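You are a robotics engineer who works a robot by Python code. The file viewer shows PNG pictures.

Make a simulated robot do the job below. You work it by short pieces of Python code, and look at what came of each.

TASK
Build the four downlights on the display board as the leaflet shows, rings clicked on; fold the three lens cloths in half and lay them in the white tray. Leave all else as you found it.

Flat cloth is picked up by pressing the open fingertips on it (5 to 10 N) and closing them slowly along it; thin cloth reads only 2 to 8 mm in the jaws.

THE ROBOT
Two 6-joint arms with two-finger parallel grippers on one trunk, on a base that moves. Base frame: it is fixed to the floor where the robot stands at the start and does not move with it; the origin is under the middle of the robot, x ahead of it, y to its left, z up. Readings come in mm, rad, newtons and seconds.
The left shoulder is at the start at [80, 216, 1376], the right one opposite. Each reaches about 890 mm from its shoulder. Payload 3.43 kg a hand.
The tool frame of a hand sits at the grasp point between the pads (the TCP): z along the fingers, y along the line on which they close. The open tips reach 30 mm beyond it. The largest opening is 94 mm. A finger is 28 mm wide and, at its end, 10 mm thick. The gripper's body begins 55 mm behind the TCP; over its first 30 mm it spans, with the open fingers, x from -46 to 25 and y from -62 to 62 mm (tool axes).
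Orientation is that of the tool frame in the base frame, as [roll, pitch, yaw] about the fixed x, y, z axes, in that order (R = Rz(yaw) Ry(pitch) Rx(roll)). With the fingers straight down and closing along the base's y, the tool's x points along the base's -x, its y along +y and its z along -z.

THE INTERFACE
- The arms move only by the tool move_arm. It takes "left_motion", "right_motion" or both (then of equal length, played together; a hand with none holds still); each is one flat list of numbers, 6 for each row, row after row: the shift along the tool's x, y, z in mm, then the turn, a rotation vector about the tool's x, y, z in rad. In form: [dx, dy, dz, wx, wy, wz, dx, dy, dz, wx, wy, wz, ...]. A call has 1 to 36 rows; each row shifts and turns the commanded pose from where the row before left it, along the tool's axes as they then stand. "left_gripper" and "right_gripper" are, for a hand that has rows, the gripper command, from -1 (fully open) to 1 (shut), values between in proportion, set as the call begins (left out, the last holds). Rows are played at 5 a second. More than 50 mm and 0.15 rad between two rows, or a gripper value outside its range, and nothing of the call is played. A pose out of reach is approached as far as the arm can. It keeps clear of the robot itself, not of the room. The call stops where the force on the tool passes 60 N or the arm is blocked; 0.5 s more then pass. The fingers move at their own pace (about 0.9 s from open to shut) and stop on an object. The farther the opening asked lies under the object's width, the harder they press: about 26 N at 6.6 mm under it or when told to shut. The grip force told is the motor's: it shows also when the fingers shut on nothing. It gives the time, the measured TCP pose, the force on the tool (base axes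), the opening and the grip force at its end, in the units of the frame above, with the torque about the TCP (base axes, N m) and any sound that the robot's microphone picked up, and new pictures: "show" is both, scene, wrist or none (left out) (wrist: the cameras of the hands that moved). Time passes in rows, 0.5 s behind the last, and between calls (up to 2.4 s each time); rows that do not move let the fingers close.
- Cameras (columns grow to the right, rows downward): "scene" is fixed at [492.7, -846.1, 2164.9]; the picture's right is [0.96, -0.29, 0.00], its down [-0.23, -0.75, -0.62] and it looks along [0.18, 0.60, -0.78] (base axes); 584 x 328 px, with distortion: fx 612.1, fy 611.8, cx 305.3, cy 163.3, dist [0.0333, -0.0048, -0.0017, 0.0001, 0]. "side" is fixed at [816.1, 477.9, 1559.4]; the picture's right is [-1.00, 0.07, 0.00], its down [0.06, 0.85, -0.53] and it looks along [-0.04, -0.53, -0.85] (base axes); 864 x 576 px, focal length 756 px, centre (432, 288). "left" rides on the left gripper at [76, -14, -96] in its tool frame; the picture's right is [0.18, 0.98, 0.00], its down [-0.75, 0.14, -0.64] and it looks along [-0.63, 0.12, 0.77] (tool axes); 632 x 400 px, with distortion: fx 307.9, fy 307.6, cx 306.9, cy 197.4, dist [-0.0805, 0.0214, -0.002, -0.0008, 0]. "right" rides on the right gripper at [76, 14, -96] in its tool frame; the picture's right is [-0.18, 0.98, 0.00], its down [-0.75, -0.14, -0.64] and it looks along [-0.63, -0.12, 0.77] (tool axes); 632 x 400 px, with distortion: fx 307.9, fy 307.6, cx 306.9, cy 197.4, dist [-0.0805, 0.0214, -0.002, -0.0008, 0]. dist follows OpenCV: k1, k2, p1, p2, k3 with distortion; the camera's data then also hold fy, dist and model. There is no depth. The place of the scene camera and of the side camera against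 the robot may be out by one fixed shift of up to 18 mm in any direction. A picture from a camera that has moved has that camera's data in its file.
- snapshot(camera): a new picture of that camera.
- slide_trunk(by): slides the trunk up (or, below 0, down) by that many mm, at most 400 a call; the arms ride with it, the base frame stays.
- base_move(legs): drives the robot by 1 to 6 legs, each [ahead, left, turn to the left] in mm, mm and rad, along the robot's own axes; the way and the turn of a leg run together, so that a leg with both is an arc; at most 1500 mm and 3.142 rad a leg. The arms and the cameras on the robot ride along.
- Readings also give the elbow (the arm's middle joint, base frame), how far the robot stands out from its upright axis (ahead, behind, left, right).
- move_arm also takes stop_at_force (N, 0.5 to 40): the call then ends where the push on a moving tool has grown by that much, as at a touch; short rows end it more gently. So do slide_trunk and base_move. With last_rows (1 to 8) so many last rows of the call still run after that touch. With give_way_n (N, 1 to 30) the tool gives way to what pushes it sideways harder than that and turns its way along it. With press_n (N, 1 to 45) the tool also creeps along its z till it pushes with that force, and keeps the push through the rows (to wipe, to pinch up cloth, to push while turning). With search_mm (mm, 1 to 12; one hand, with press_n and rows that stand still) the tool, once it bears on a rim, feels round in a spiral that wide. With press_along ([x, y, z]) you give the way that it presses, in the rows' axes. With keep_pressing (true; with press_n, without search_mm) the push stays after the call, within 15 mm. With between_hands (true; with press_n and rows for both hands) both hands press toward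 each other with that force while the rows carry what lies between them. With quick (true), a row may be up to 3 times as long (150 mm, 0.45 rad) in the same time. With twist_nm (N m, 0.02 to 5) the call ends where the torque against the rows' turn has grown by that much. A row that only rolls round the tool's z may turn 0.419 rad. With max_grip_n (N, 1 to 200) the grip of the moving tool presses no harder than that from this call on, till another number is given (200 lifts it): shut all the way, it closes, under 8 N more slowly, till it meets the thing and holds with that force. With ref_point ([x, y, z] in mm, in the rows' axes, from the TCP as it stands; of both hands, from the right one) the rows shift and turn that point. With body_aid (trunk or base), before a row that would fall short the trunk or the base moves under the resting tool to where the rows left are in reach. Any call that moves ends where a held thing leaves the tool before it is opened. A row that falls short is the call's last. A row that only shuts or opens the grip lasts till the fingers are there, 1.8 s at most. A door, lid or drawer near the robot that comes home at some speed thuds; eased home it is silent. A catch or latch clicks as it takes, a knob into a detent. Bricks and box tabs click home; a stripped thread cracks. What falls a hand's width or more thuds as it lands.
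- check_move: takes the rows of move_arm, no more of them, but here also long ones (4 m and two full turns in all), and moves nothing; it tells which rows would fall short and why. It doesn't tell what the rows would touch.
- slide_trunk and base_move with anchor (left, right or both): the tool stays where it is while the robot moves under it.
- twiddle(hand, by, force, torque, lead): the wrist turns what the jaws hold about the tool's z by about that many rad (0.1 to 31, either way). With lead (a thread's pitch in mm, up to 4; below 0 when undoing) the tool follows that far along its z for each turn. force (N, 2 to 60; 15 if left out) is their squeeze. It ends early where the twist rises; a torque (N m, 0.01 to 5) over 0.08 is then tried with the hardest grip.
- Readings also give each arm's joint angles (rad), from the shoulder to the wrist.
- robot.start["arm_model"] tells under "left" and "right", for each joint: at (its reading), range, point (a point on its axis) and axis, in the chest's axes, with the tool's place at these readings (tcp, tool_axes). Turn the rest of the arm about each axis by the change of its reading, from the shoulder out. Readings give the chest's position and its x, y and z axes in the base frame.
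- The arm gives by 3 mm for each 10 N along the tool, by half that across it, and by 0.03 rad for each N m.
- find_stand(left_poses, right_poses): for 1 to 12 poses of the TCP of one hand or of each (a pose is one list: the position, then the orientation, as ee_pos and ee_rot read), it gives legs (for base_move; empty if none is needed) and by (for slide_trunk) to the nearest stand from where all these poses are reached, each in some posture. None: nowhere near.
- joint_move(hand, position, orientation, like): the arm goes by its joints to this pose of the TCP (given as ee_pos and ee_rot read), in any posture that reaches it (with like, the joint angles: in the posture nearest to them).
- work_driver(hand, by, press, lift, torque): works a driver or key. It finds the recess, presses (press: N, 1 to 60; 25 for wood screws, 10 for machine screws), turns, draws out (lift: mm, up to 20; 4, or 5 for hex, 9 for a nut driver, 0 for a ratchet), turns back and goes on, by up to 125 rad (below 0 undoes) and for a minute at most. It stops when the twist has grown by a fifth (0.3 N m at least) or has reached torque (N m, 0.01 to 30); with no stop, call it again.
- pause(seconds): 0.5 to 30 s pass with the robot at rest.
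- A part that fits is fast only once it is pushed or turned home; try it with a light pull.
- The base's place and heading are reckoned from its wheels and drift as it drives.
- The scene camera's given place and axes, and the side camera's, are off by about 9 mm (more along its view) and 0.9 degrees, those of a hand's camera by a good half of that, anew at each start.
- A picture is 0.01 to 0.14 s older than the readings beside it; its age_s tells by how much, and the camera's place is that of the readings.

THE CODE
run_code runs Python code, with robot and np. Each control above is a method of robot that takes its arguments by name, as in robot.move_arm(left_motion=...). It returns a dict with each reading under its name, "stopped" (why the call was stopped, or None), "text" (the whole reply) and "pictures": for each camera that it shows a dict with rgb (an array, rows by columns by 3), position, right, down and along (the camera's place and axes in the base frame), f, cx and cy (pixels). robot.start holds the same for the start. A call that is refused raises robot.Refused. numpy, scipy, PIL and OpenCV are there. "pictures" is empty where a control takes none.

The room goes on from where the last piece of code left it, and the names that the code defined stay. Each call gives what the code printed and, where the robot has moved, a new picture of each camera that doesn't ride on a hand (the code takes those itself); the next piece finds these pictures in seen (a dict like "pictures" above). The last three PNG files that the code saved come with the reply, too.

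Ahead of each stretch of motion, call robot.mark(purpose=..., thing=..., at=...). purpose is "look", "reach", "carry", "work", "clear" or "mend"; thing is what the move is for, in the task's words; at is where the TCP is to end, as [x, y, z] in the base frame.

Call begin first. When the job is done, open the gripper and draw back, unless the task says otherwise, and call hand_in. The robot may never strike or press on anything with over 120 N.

Request:
begin()

```text
The code runs in /workdir/runs/start0.
t: 0.0
left_ee_pos: [613.9, 236.8, 968.2]
left_ee_rot: [-3.142, 0.0, 3.142]
left_wrist_force: [0.0, 0.0, 0.0]
left_ft_torque: [0.0, 0.0, 0.0]
left_gripper_width: 94.1
left_grip_force: 0.0
left_joint angles: [0.04, 0.565, 0.0, 1.386, 0.0, -1.951, -0.04]
left_elbow: [305.0, 225.0, 1090.0]
right_ee_pos: [588.4, -299.6, 970.4]
right_ee_rot: [-3.142, 0.0, -3.142]
right_wrist_force: [0.0, 0.0, 0.0]
right_ft_torque: [0.0, 0.0, 0.0]
right_gripper_width: 94.1
right_grip_force: 0.0
right_joint angles: [0.164, 0.513, 0.0, 1.482, 0.0, -1.995, -0.164]
right_elbow: [288.0, -250.0, 1079.0]
trunk travel left (down, up): [-707.0, 133.0]
robot x, y, heading: [-3.2, -0.7, 0.001]
stands out: [660.0, 330.0, 300.0, 360.0]
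chest position: [0.4, 0.0, 1375.9]
chest axes: [[1.0, 0.0, -0.0003], [0.0, 1.0, 0.0], [0.0003, 0.0, 1.0]]
at 0 s; pictures: scene, side
```

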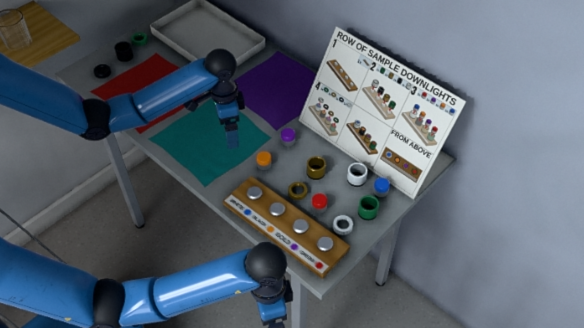

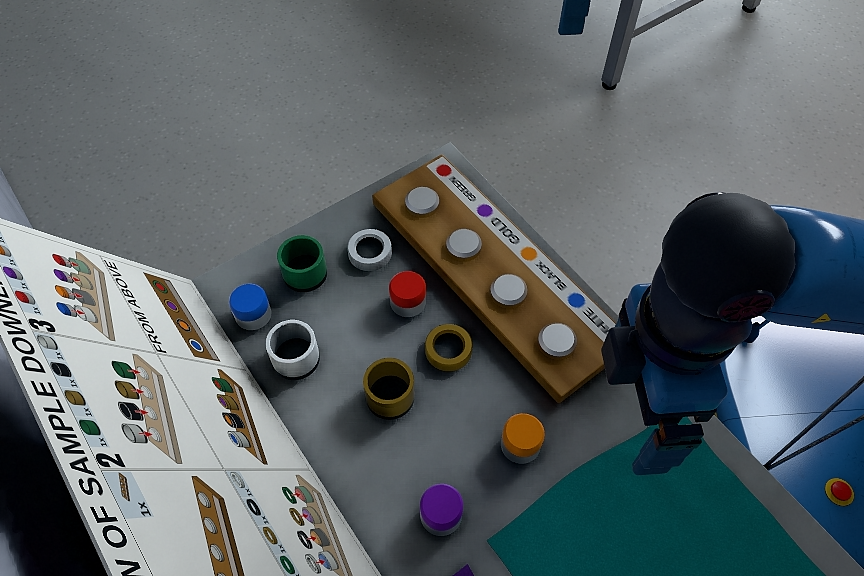

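```python
import numpy as np, cv2
from PIL import Image
print(robot.start.keys())
for k,v in robot.start.items():
    if k not in('pictures','text'): print(k,v)
P=robot.start['pictures']
for k,v in P.items():
    print(k,{a:b for a,b in v.items() if a!='rgb'})
def save(name,img,scale=1,crop=None):
    im=Image.fromarray(np.asarray(img).astype(np.uint8))
    if crop: im=im.crop(crop)
    if scale!=1: im=im.resize((int(im.width*scale),int(im.height*scale)),Image.LANCZOS)
    im.save(name+'.png')
save('a',P['scene']['rgb'],3)
save('b',P['scene']['rgb'],6,(290,15,480,205))
save('c',np.rot90(P['side']['rgb'][200:,:400],-1),3)
```

```text
dict_keys(['stopped', 'text', 't', 'left_ee_pos', 'left_ee_rot', 'left_wrist_force', 'left_ft_torque', 'left_gripper_width', 'left_grip_force', 'left_joint angles', 'left_elbow', 'right_ee_pos', 'right_ee_rot', 'right_wrist_force', 'right_ft_torque', 'right_gripper_width', 'right_grip_force', 'right_joint angles', 'right_elbow', 'trunk travel left (down, up)', 'robot x, y, heading', 'stands out', 'chest position', 'chest axes', 'pictures', 'arm_model'])
stopped None
t 0.0
left_ee_pos [613.9, 236.8, 968.2]
left_ee_rot [-3.142, 0.0, 3.142]
left_wrist_force [0.0, 0.0, 0.0]
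left_ft_torque [0.0, 0.0, 0.0]
left_gripper_width 94.1
left_grip_force 0.0
left_joint angles [0.04, 0.565, 0.0, 1.386, 0.0, -1.951, -0.04]
left_elbow [305.0, 225.0, 1090.0]
right_ee_pos [588.4, -299.6, 970.4]
right_ee_rot [-3.142, 0.0, -3.142]
right_wrist_force [0.0, 0.0, 0.0]
right_ft_torque [0.0, 0.0, 0.0]
right_gripper_width 94.1
right_grip_force 0.0
right_joint angles [0.164, 0.513, 0.0, 1.482, 0.0, -1.995, -0.164]
right_elbow [288.0, -250.0, 1079.0]
trunk travel left (down, up) [-707.0, 133.0]
robot x, y, heading [-3.2, -0.7, 0.001]
stands out [660.0, 330.0, 300.0, 360.0]
chest position [0.4, 0.0, 1375.9]
chest axes [[1.0, 0.0, -0.0003], [0.0, 1.0, 0.0], [0.0003, 0.0, 1.0]]
arm_model {'left': {'at': [0.03979, 0.56566, 0.0, 1.38579, 0.00035, -1.9518, -0.03979], 'range': [[-1.8675, 1.8675], [-1.15192, 2.16421], [0.0, 0.0], [0.03491, 2.56563], [-2.86234, 2.86234], [-2.00713, 2.00713], [-3.00197, 3.00197]], 'point': [[79.6, 215.7, 102.1], [79.6, 215.6, 0.2], [137.9, 218.0, -91.5], [305.0, 224.6, -285.8], [413.0, 228.9, -282.4], [613.3, 236.8, -202.1], [613.3, 236.8, -272.1]], 'axis': [[-0.0003, 0.0, 1.0], [0.0397, -0.9992, 0.0], [0.0, 0.0, 0.0], [0.0397, -0.9992, 0.0], [-0.9275, -0.0369, -0.3719], [0.0396, -0.9992, 0.0003], [0.0, 0.0003, 1.0]], 'slides': [False, False, False, False, False, False, False], 'tcp': [613.3, 236.8, -407.1], 'tool_axes': [[-1.0, 0.0002, 0.0], [0.0002, 1.0, -0.0003], [0.0, -0.0003, -1.0]]}, 'right': {'at': [0.16371, 0.51382, 0.0, 1.48161, -0.00035, -1.99526, -0.16354], 'range': [[-1.8675, 1.8675], [-1.15192, 2.16421], [0.0, 0.0], [0.03491, 2.56563], [-2.86234, 2.86234], [-2.00713, 2.00713], [-3.00197, 3.00197]], 'point': [[79.6, -215.6, 102.1], [79.6, -215.6, 0.2], [132.4, -224.3, -94.4], [287.3, -249.9, -297.1], [393.7, -267.5, -289.0], [587.8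, -299.5, -199.9], [587.8, -299.5, -269.9]], 'axis': [[0.0003, 0.0, -1.0], [-0.1629, -0.9866, 0.0], [0.0, 0.0, 0.0], [-0.1629, -0.9866, 0.0], [0.8989, -0.1484, 0.4123], [-0.163, -0.9866, 0.0003], [0.0004, -0.0003, -1.0]], 'slides': [False, False, False, False, False, False, False], 'tcp': [587.8, -299.6, -404.9], 'tool_axes': [[-1.0, 0.0002, -0.0004], [0.0002, 1.0, -0.0003], [0.0004, -0.0003, -1.0]]}}
scene {'position': array([ 492.7, -846.1, 2164.9]), 'right': array([ 0.9568, -0.2906,  0.    ]), 'down': array([-0.2273, -0.7482, -0.6233]), 'along': array([ 0.1812,  0.5964, -0.7819]), 'f': 612.1, 'cx': 305.3, 'cy': 163.3, 'fy': 611.8, 'dist': array([ 0.0333, -0.0048, -0.0017,  0.0001,  0.    ]), 'model': 'radial', 'age_s': 0.086}
right {'position': array([ 512.4, -285.4, 1066.6]), 'right': array([0.1849, 0.9828, 0.0013]), 'down': array([ 0.7539, -0.1426,  0.6413]), 'along': array([ 0.6304, -0.1177, -0.7673]), 'f': 307.9, 'cx': 306.9, 'cy': 197.4, 'fy': 307.6, 'dist': array([-0.0805,  0.0214, -0.002 , -0.0008,  0.    ]), 'model': 'radial', 'age_s': 0.043}
left {'position': array([ 536.5,  222.6, 1064.2]), 'right': array([-0.1833,  0.983 ,  0.0018]), 'down': array([0.7544, 0.1396, 0.6414]), 'along': array([ 0.6303,  0.1189, -0.7672]), 'f': 307.9, 'cx': 306.9, 'cy': 197.4, 'fy': 307.6, 'dist': array([-0.0805,  0.0214, -0.002 , -0.0008,  0.    ]), 'model': 'radial', 'age_s': 0.038}
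side {'position': array([ 816.1,  477.9, 1559.4]), 'right': array([-0.9975,  0.0707,  0.    ]), 'down': array([ 0.06  ,  0.8464, -0.5291]), 'along': array([-0.0374, -0.5278, -0.8486]), 'f': 756.5, 'cx': 432.0, 'cy': 288.0, 'age_s': 0.108}
at 0 s; pictures: a.png, b.png, c.png
```

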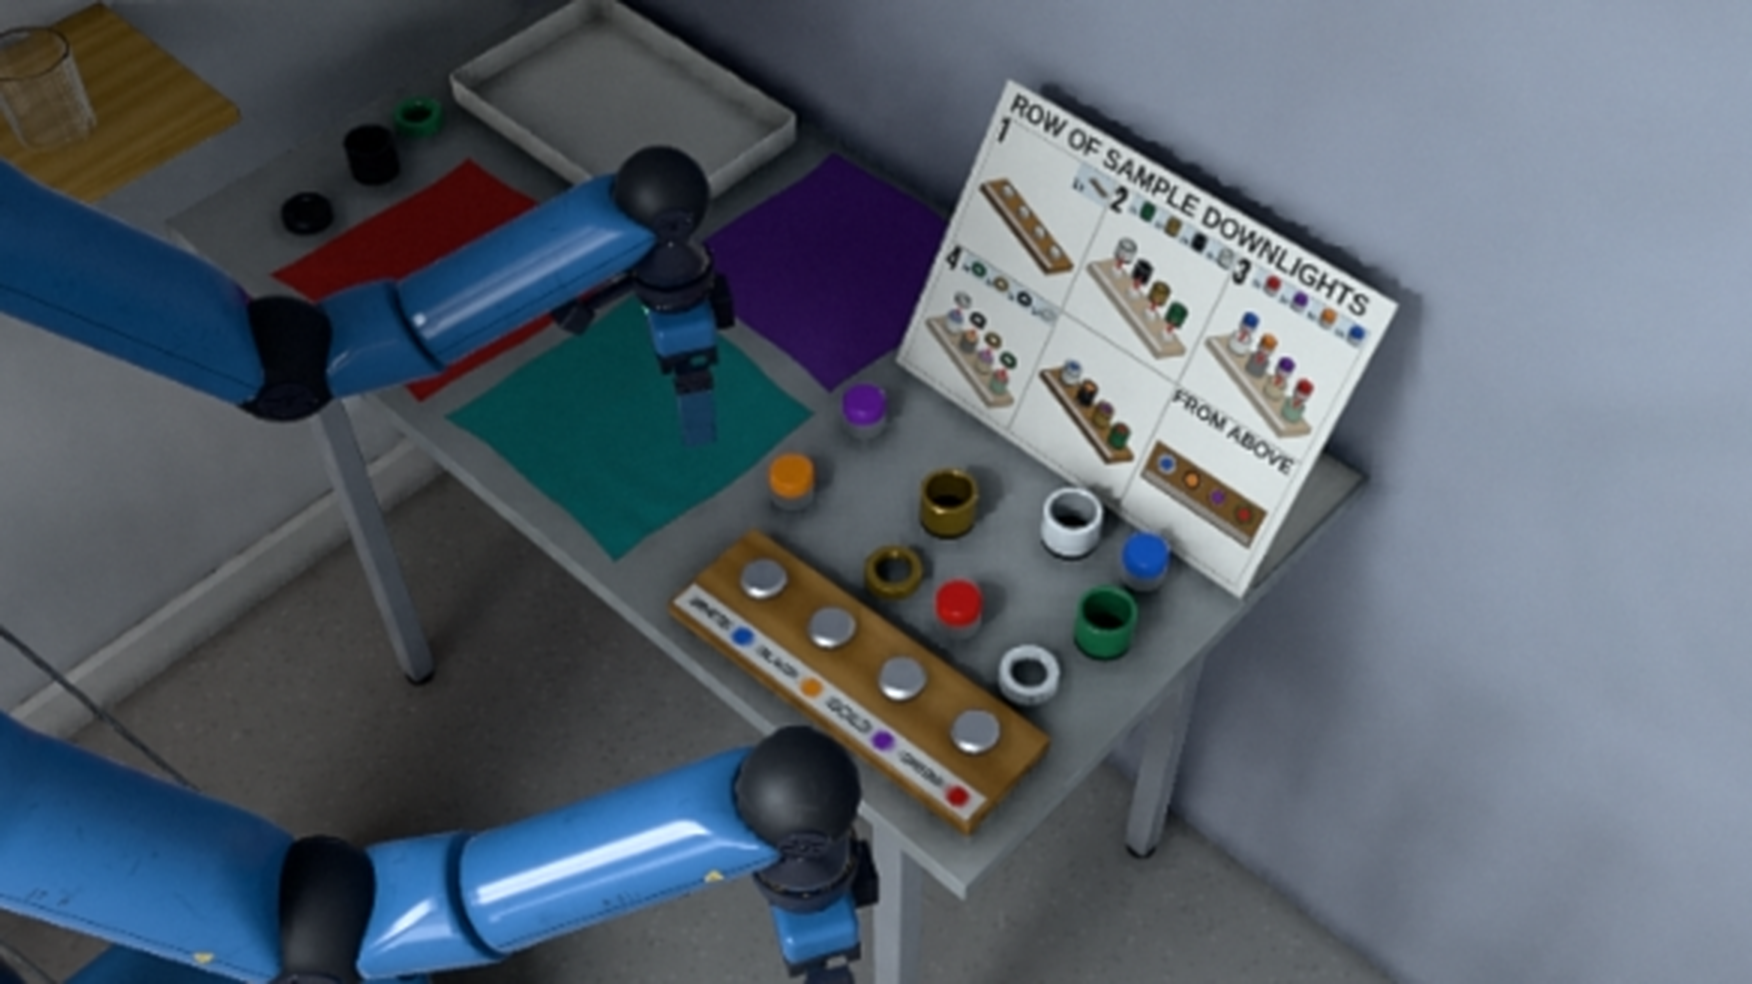

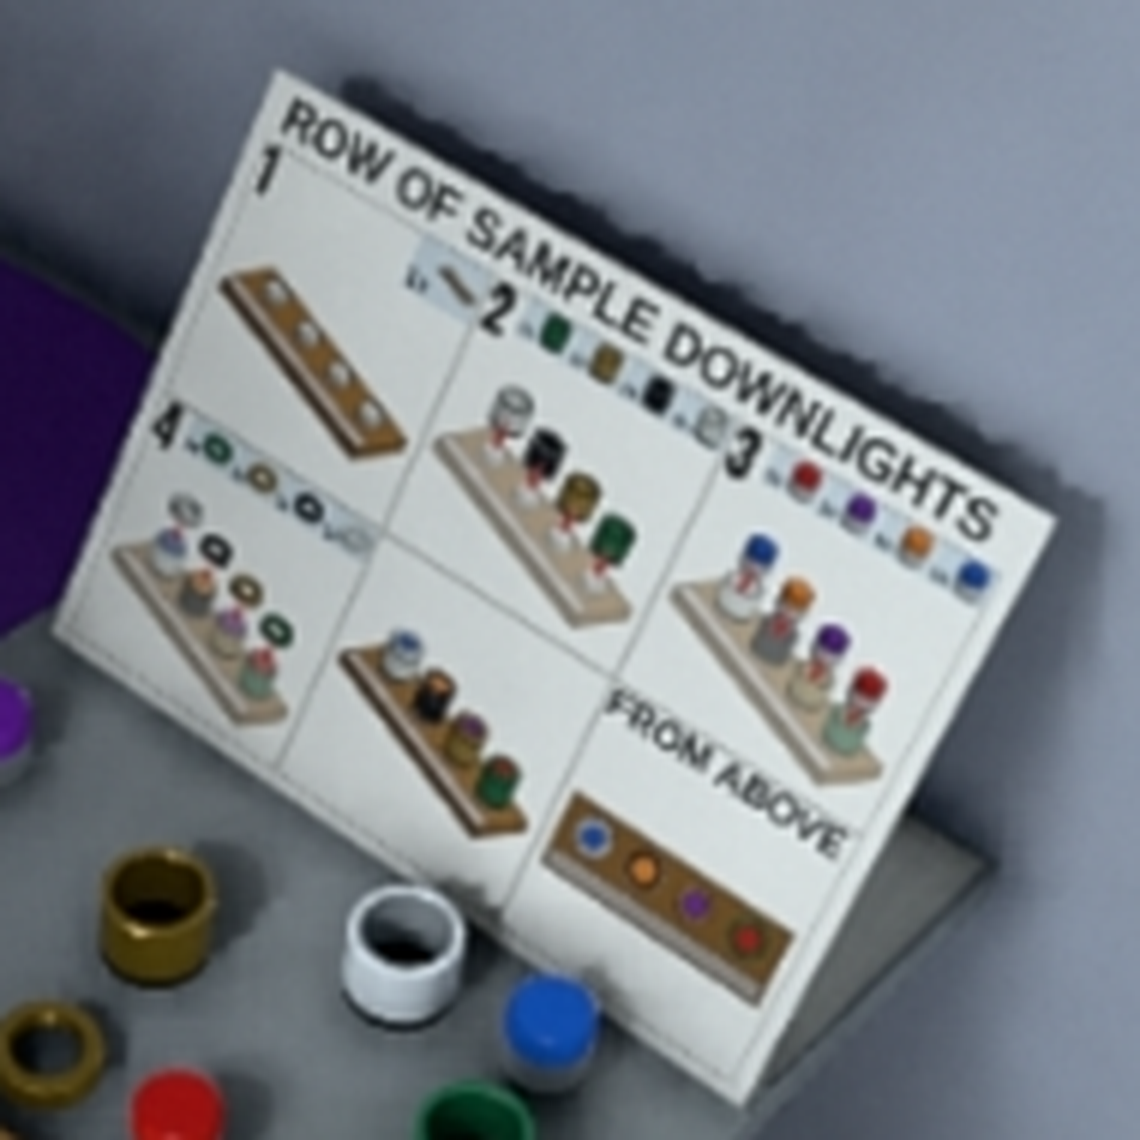

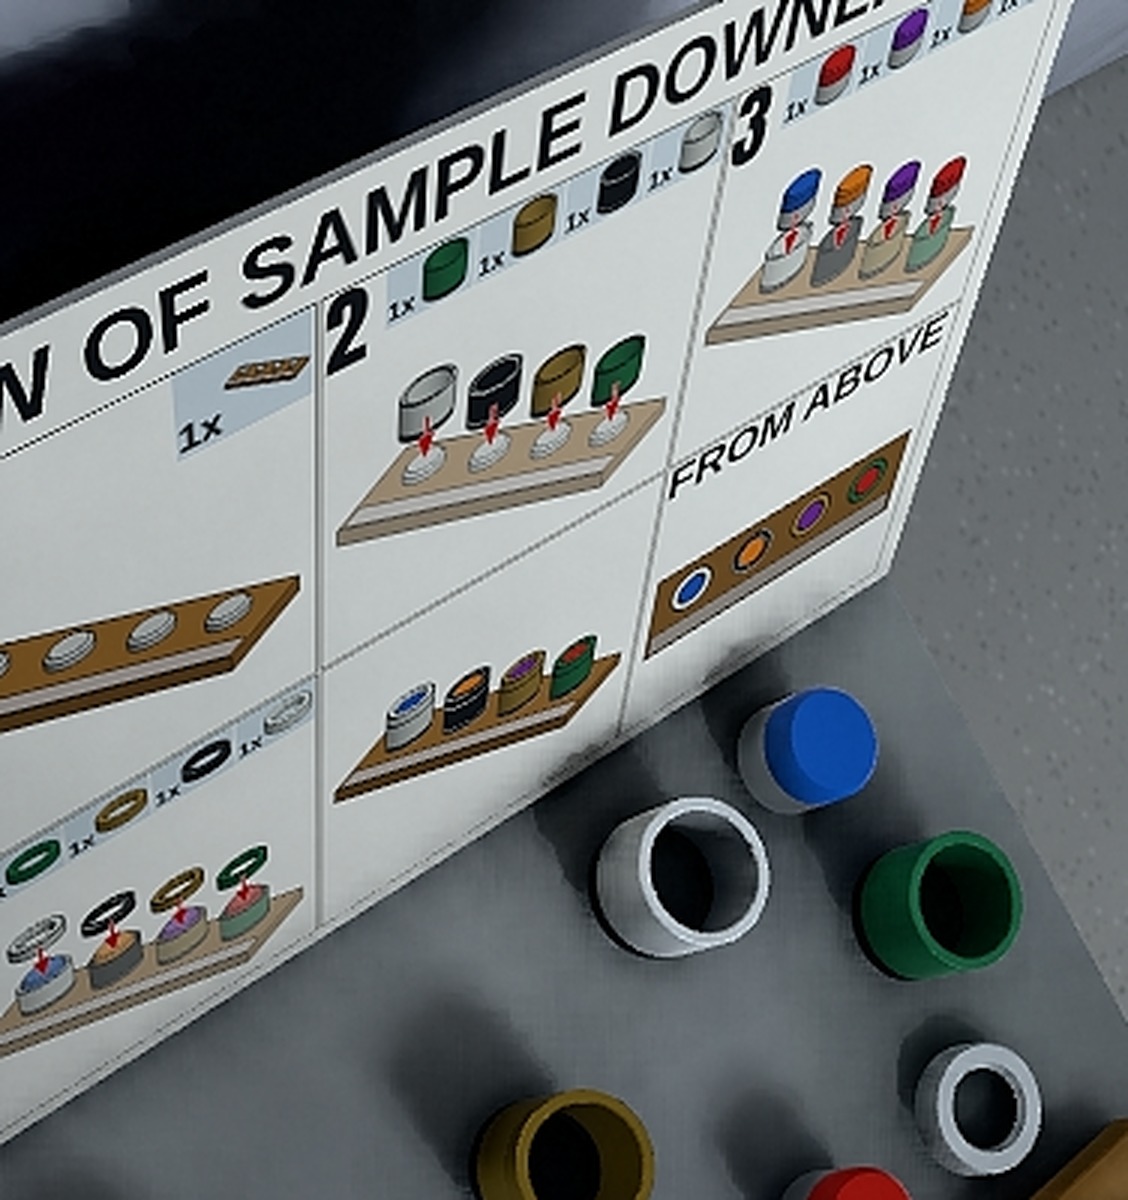

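```python
save('a',P['left']['rgb'],2.5)
save('b',P['right']['rgb'],2.5)
save('c',P['side']['rgb'],3.5,(200,130,640,560))
```

```text
at 0 s; pictures: a.png, b.png, c.png
```

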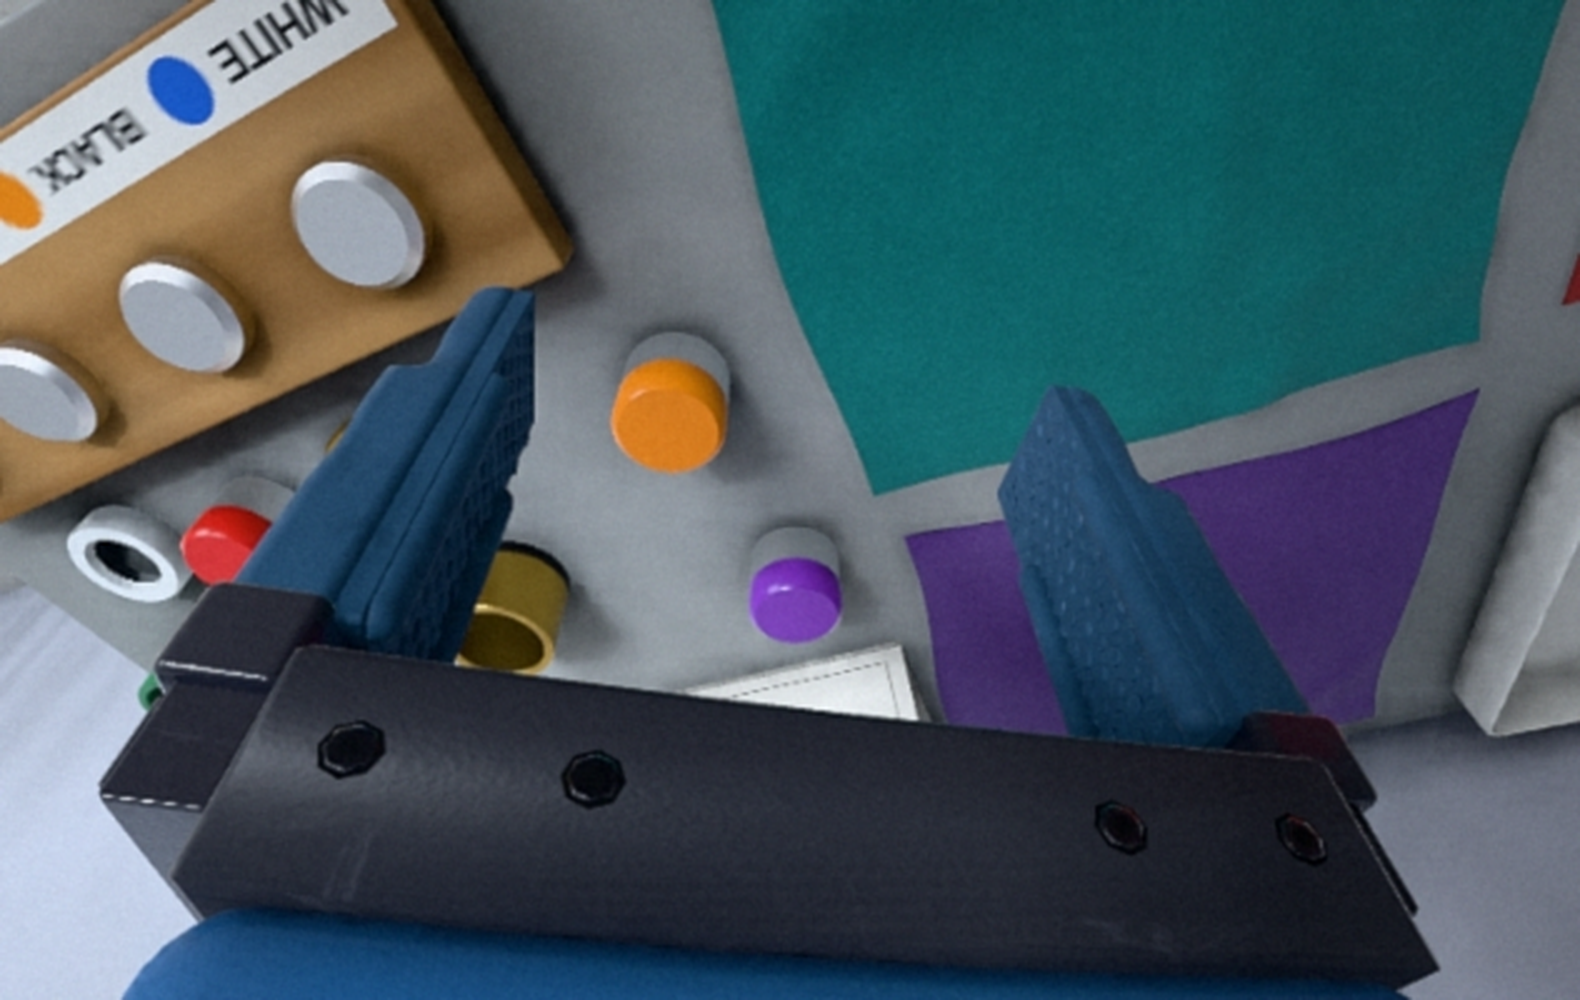

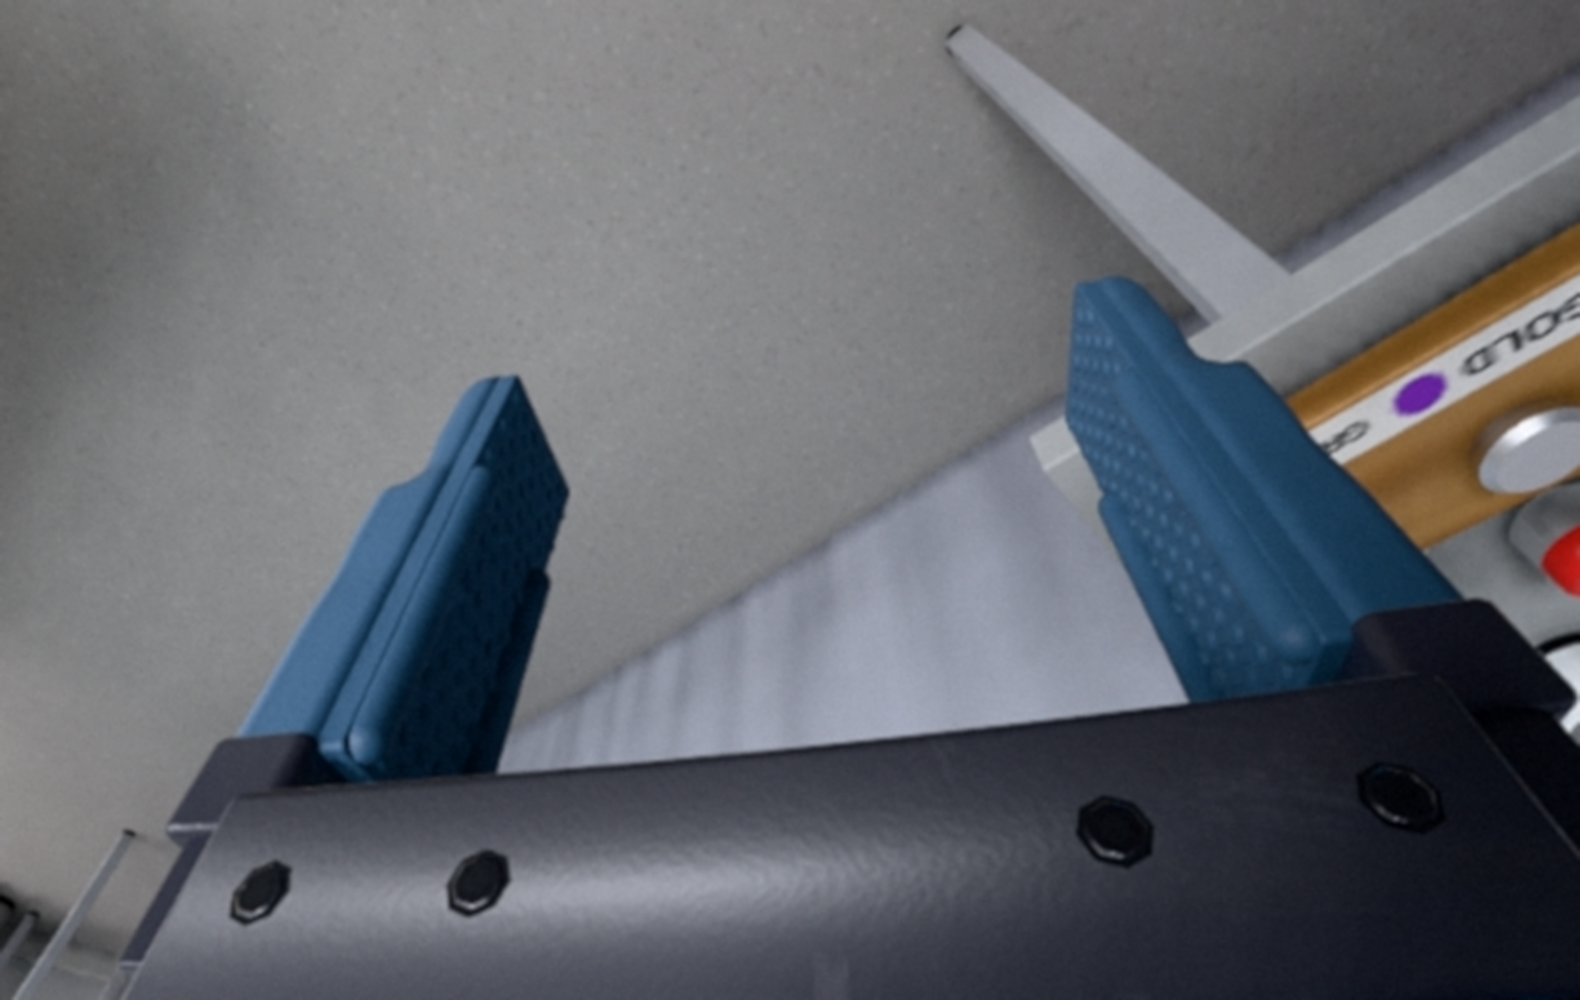

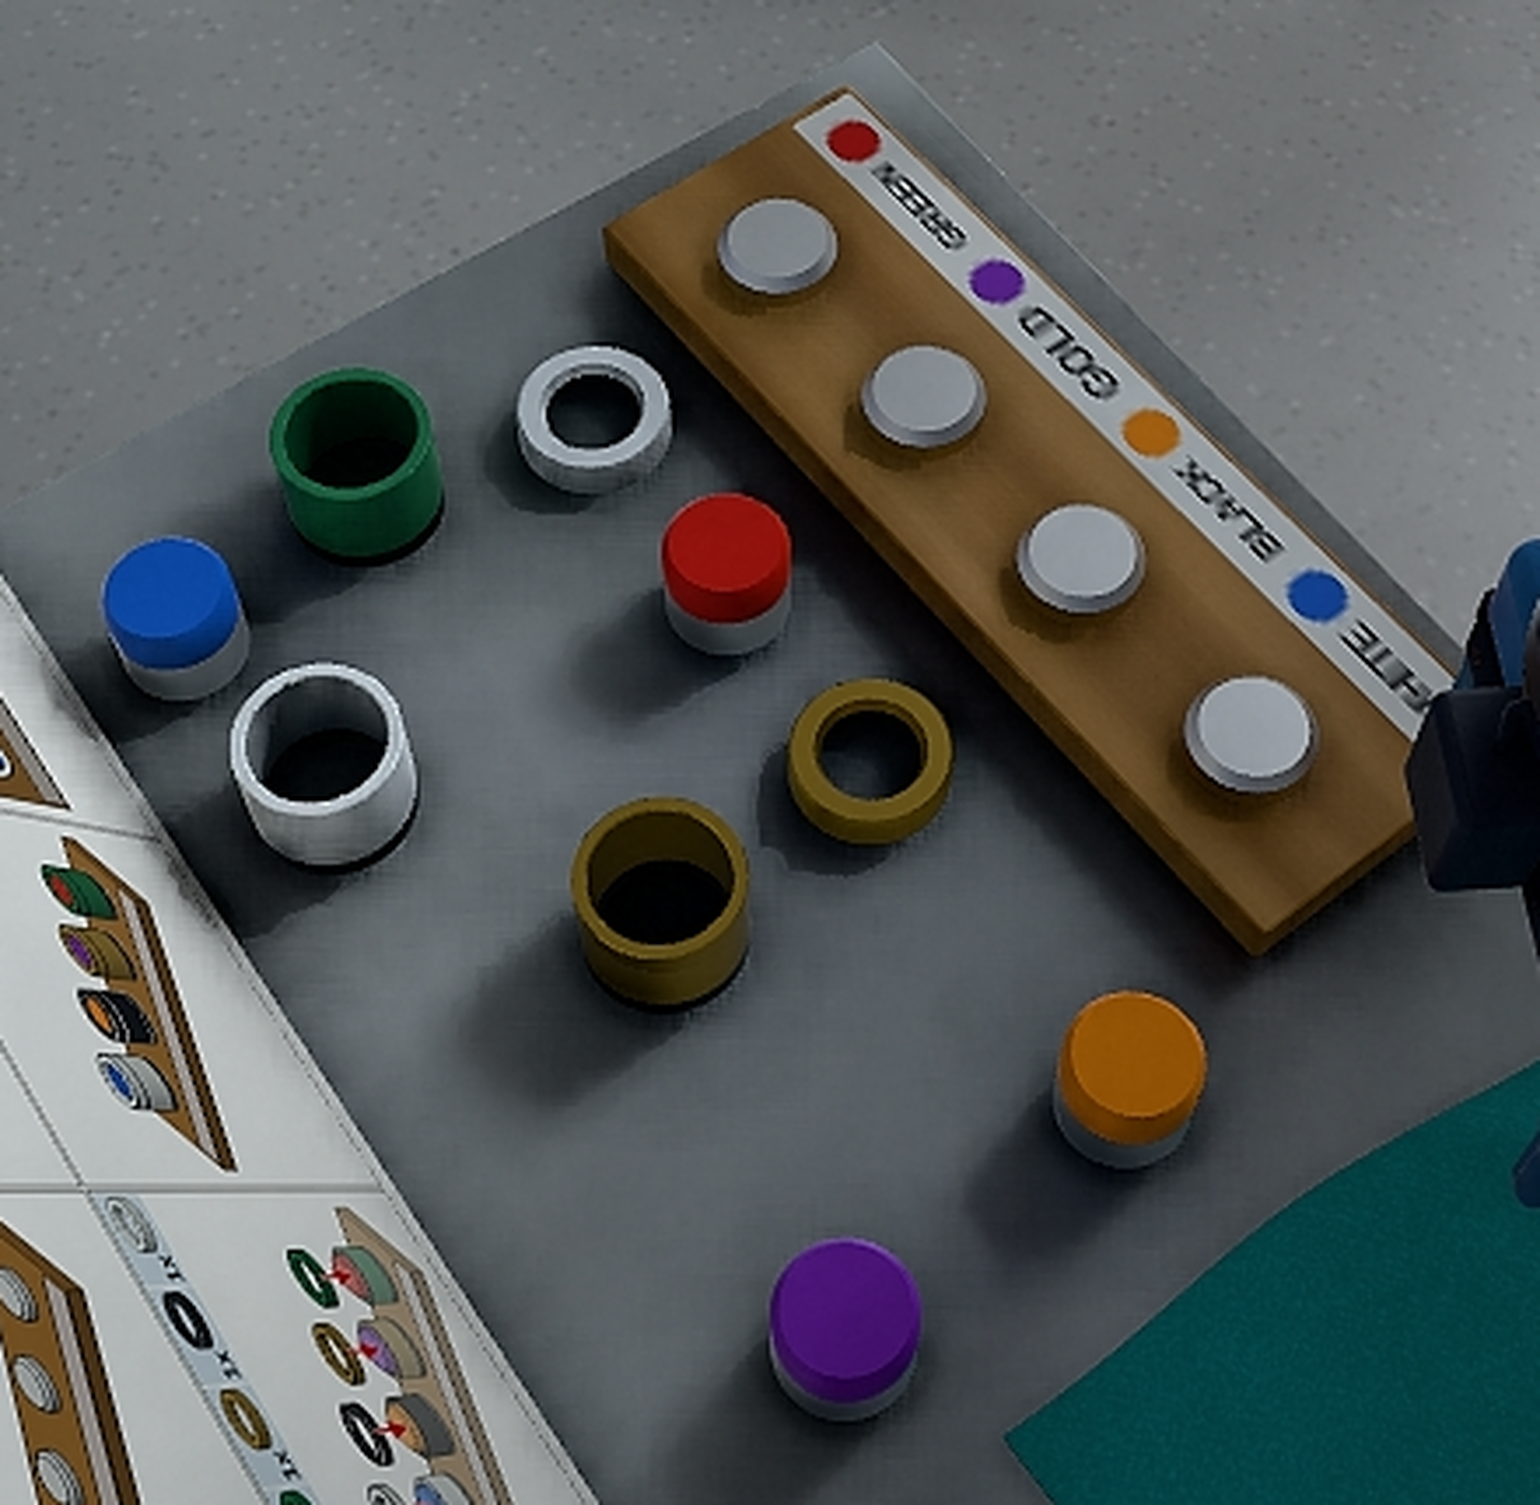

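```python
from scipy.spatial.transform import Rotation as Rot
from scipy.optimize import least_squares
np.set_printoptions(precision=2,suppress=True,linewidth=160)
def camR(c):
    M=np.array([c['right'],c['down'],c['along']],float)
    U,S,Vt=np.linalg.svd(M); return U@Vt
def K(c): return np.array([[c['f'],0,c['cx']],[0,c.get('fy',c['f']),c['cy']],[0,0,1.]])
def D(c): return np.array(c.get('dist',np.zeros(5)),float)
def proj(c,X):
    X=np.atleast_2d(np.array(X,float))
    Xc=(X-c['position'])@camR(c).T
    x=Xc[:,0]/Xc[:,2]; y=Xc[:,1]/Xc[:,2]
    k1,k2,p1,p2,k3=D(c); r2=x*x+y*y; rad=1+k1*r2+k2*r2**2+k3*r2**3
    xd=x*rad+2*p1*x*y+p2*(r2+2*x*x); yd=y*rad+p1*(r2+2*y*y)+2*p2*x*y
    return np.c_[c['f']*xd+c['cx'],c.get('fy',c['f'])*yd+c['cy']]
def ray(c,uv):
    uv=np.array(uv,float).reshape(-1,1,2)
    p=cv2.undistortPointsIter(uv,K(c),D(c),None,None,(cv2.TERM_CRITERIA_COUNT|cv2.TERM_CRITERIA_EPS,50,1e-9)).reshape(-1,2)
    d=np.c_[p,np.ones(len(p))]@camR(c)
    return d/np.linalg.norm(d,axis=1)[:,None]
def onz(c,uv,z):
    d=ray(c,uv); t=(z-c['position'][2])/d[:,2]
    X=c['position']+d*t[:,None]
    return X[0] if len(X)==1 else X
def tri(obs):
    A=np.zeros((3,3));b=np.zeros(3)
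    for c,uv in obs:
        d=ray(c,uv)[0]; M=np.eye(3)-np.outer(d,d); A+=M; b+=M@c['position']
    X=np.linalg.solve(A,b)
    return X,[np.linalg.norm(np.cross(ray(c,uv)[0],X-c['position'])) for c,uv in obs]
sc=lambda u,v:((u+.5)/3-.5,(v+.5)/3-.5)
sd=lambda u,v:((u+.5)/3.5-.5+200,(v+.5)/3.5-.5+130)
wl=lambda u,v:((u+.5)/2.5-.5,(v+.5)/2.5-.5)
pts={
'dW':dict(scene=sc(763,576),side=sd(1250,727),left=wl(351,226)),
'dK':dict(scene=sc(831,625),side=sd(1080,551),left=wl(177,317)),
'dGo':dict(scene=sc(902,676),side=sd(923,389),left=wl(36,396)),
'dGr':dict(scene=sc(975,730),side=sd(777,239)),
'orange':dict(scene=sc(791,470),side=sd(1138,1054),left=wl(667,428)),
'purple':dict(scene=sc(864,400),side=sd(846,1307),left=wl(796,607)),
'red':dict(scene=sc(958,597),side=sd(726,542)),
'blue':dict(scene=sc(1146,549),side=sd(170,588)),
'hW':dict(scene=sc(1072,508),side=sd(316,736)),
'hGo':dict(scene=sc(949,489),side=sd(660,878)),
'hGr':dict(scene=sc(1107,608),side=sd(351,434)),
'rW':dict(scene=sc(1029,669),side=sd(593,405),left=wl(120,561)),
'rGo':dict(scene=sc(893,566),side=sd(870,748)),
'tealc':dict(scene=sc(813,413),side=sd(1005,1436),left=wl(875,495)),
'tablec':dict(scene=sc(964,880),side=sd(877,42),right=wl(1046,470)),
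'boardc':dict(scene=sc(752,531),side=sd(1266,932),left=wl(560,268)),
'boardc2':dict(scene=sc(1048,738),side=sd(605,229)),
'purplec':dict(scene=sc(833,392),left=wl(906,537)),
'purplec2':dict(scene=sc(706,243),left=wl(1479,389)),
'leafc':dict(scene=sc(897,360),left=wl(900,645)),
'pdot':dict(scene=sc(882,741),side=sd(997,281),right=wl(1420,394)),
'bdot':dict(scene=sc(743,636),side=sd(1317,595),left=wl(181,90)),
}
for k,o in pts.items():
    X,e=tri([(P[c],uv) for c,uv in o.items()]); print(k,X,np.array(e))
```

```text
dW [646.   108.8  837.82] [ 6.48 11.03  5.76]
dK [690.36  41.36 835.56] [ 6.7  11.36  6.45]
dGo [735.28 -26.09 834.2 ] [ 6.86 11.18  6.52]
dGr [779.84 -95.81 840.81] [8.21 8.21]
orange [697.51 213.6  846.29] [4.86 9.08 5.02]
purple [785.7  278.68 842.82] [5.01 9.15 5.68]
red [804.76  31.91 849.87] [7.47 7.47]
blue [980.83  35.5  848.38] [6.13 6.13]
hW [932.19  94.42 853.76] [6.72 6.72]
hGo [831.57 147.8  852.68] [6.06 6.06]
hGr [924.41 -16.95 851.46] [6.74 6.74]
rW [845.82 -40.92 817.32] [ 6.66 10.63  5.96]
rGo [764.06  96.34 827.06] [7.33 7.33]
tealc [742.51 306.43 809.37] [5.74 9.27 4.15]
tablec [ 733.61 -208.45  811.53] [ 7.55 10.22  3.7 ]
boardc [650.88 171.05 827.36] [6.63 9.38 4.41]
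boardc2 [ 839.09 -113.81  828.93] [8.56 8.56]
purplec [763.32 331.09 806.97] [1.85 1.85]
purplec2 [719.79 788.82 605.9 ] [2.29 2.29]
leafc [835.12 350.12 810.47] [2.19 2.19]
pdot [703.12 -76.74 833.9 ] [ 7.69 10.3   4.29]
bdot [615.4   58.35 828.02] [ 6.86 11.03  5.92]
at 0 s; pictures: none, as the robot has not moved
```

```python
def snap(cam,n=1):
    ims=[];c=None
    for i in range(n):
        r=robot.snapshot(camera=cam); c=r['pictures'][cam]; ims.append(c['rgb'].astype(float))
    c=dict(c); c['rgb']=np.mean(ims,0); return c
r=robot.snapshot(camera='scene'); print(r.keys(), r['text'])
S0={k:snap(k,6) for k in ['scene','side','left','right']}
g=lambda im,gam=0.6:255*(np.clip(im,0,255)/255.)**gam
save('a',g(S0['scene']['rgb']),5,(40,0,340,200))
save('b',g(np.rot90(S0['side']['rgb'][200:,:400],-1)),6,(90,60,330,290))
save('c',g(S0['side']['rgb']),2)
```

```text
dict_keys(['stopped', 'text', 'taken', 'pictures']) taken
at 0 s; pictures: a.png, b.png, c.png
```

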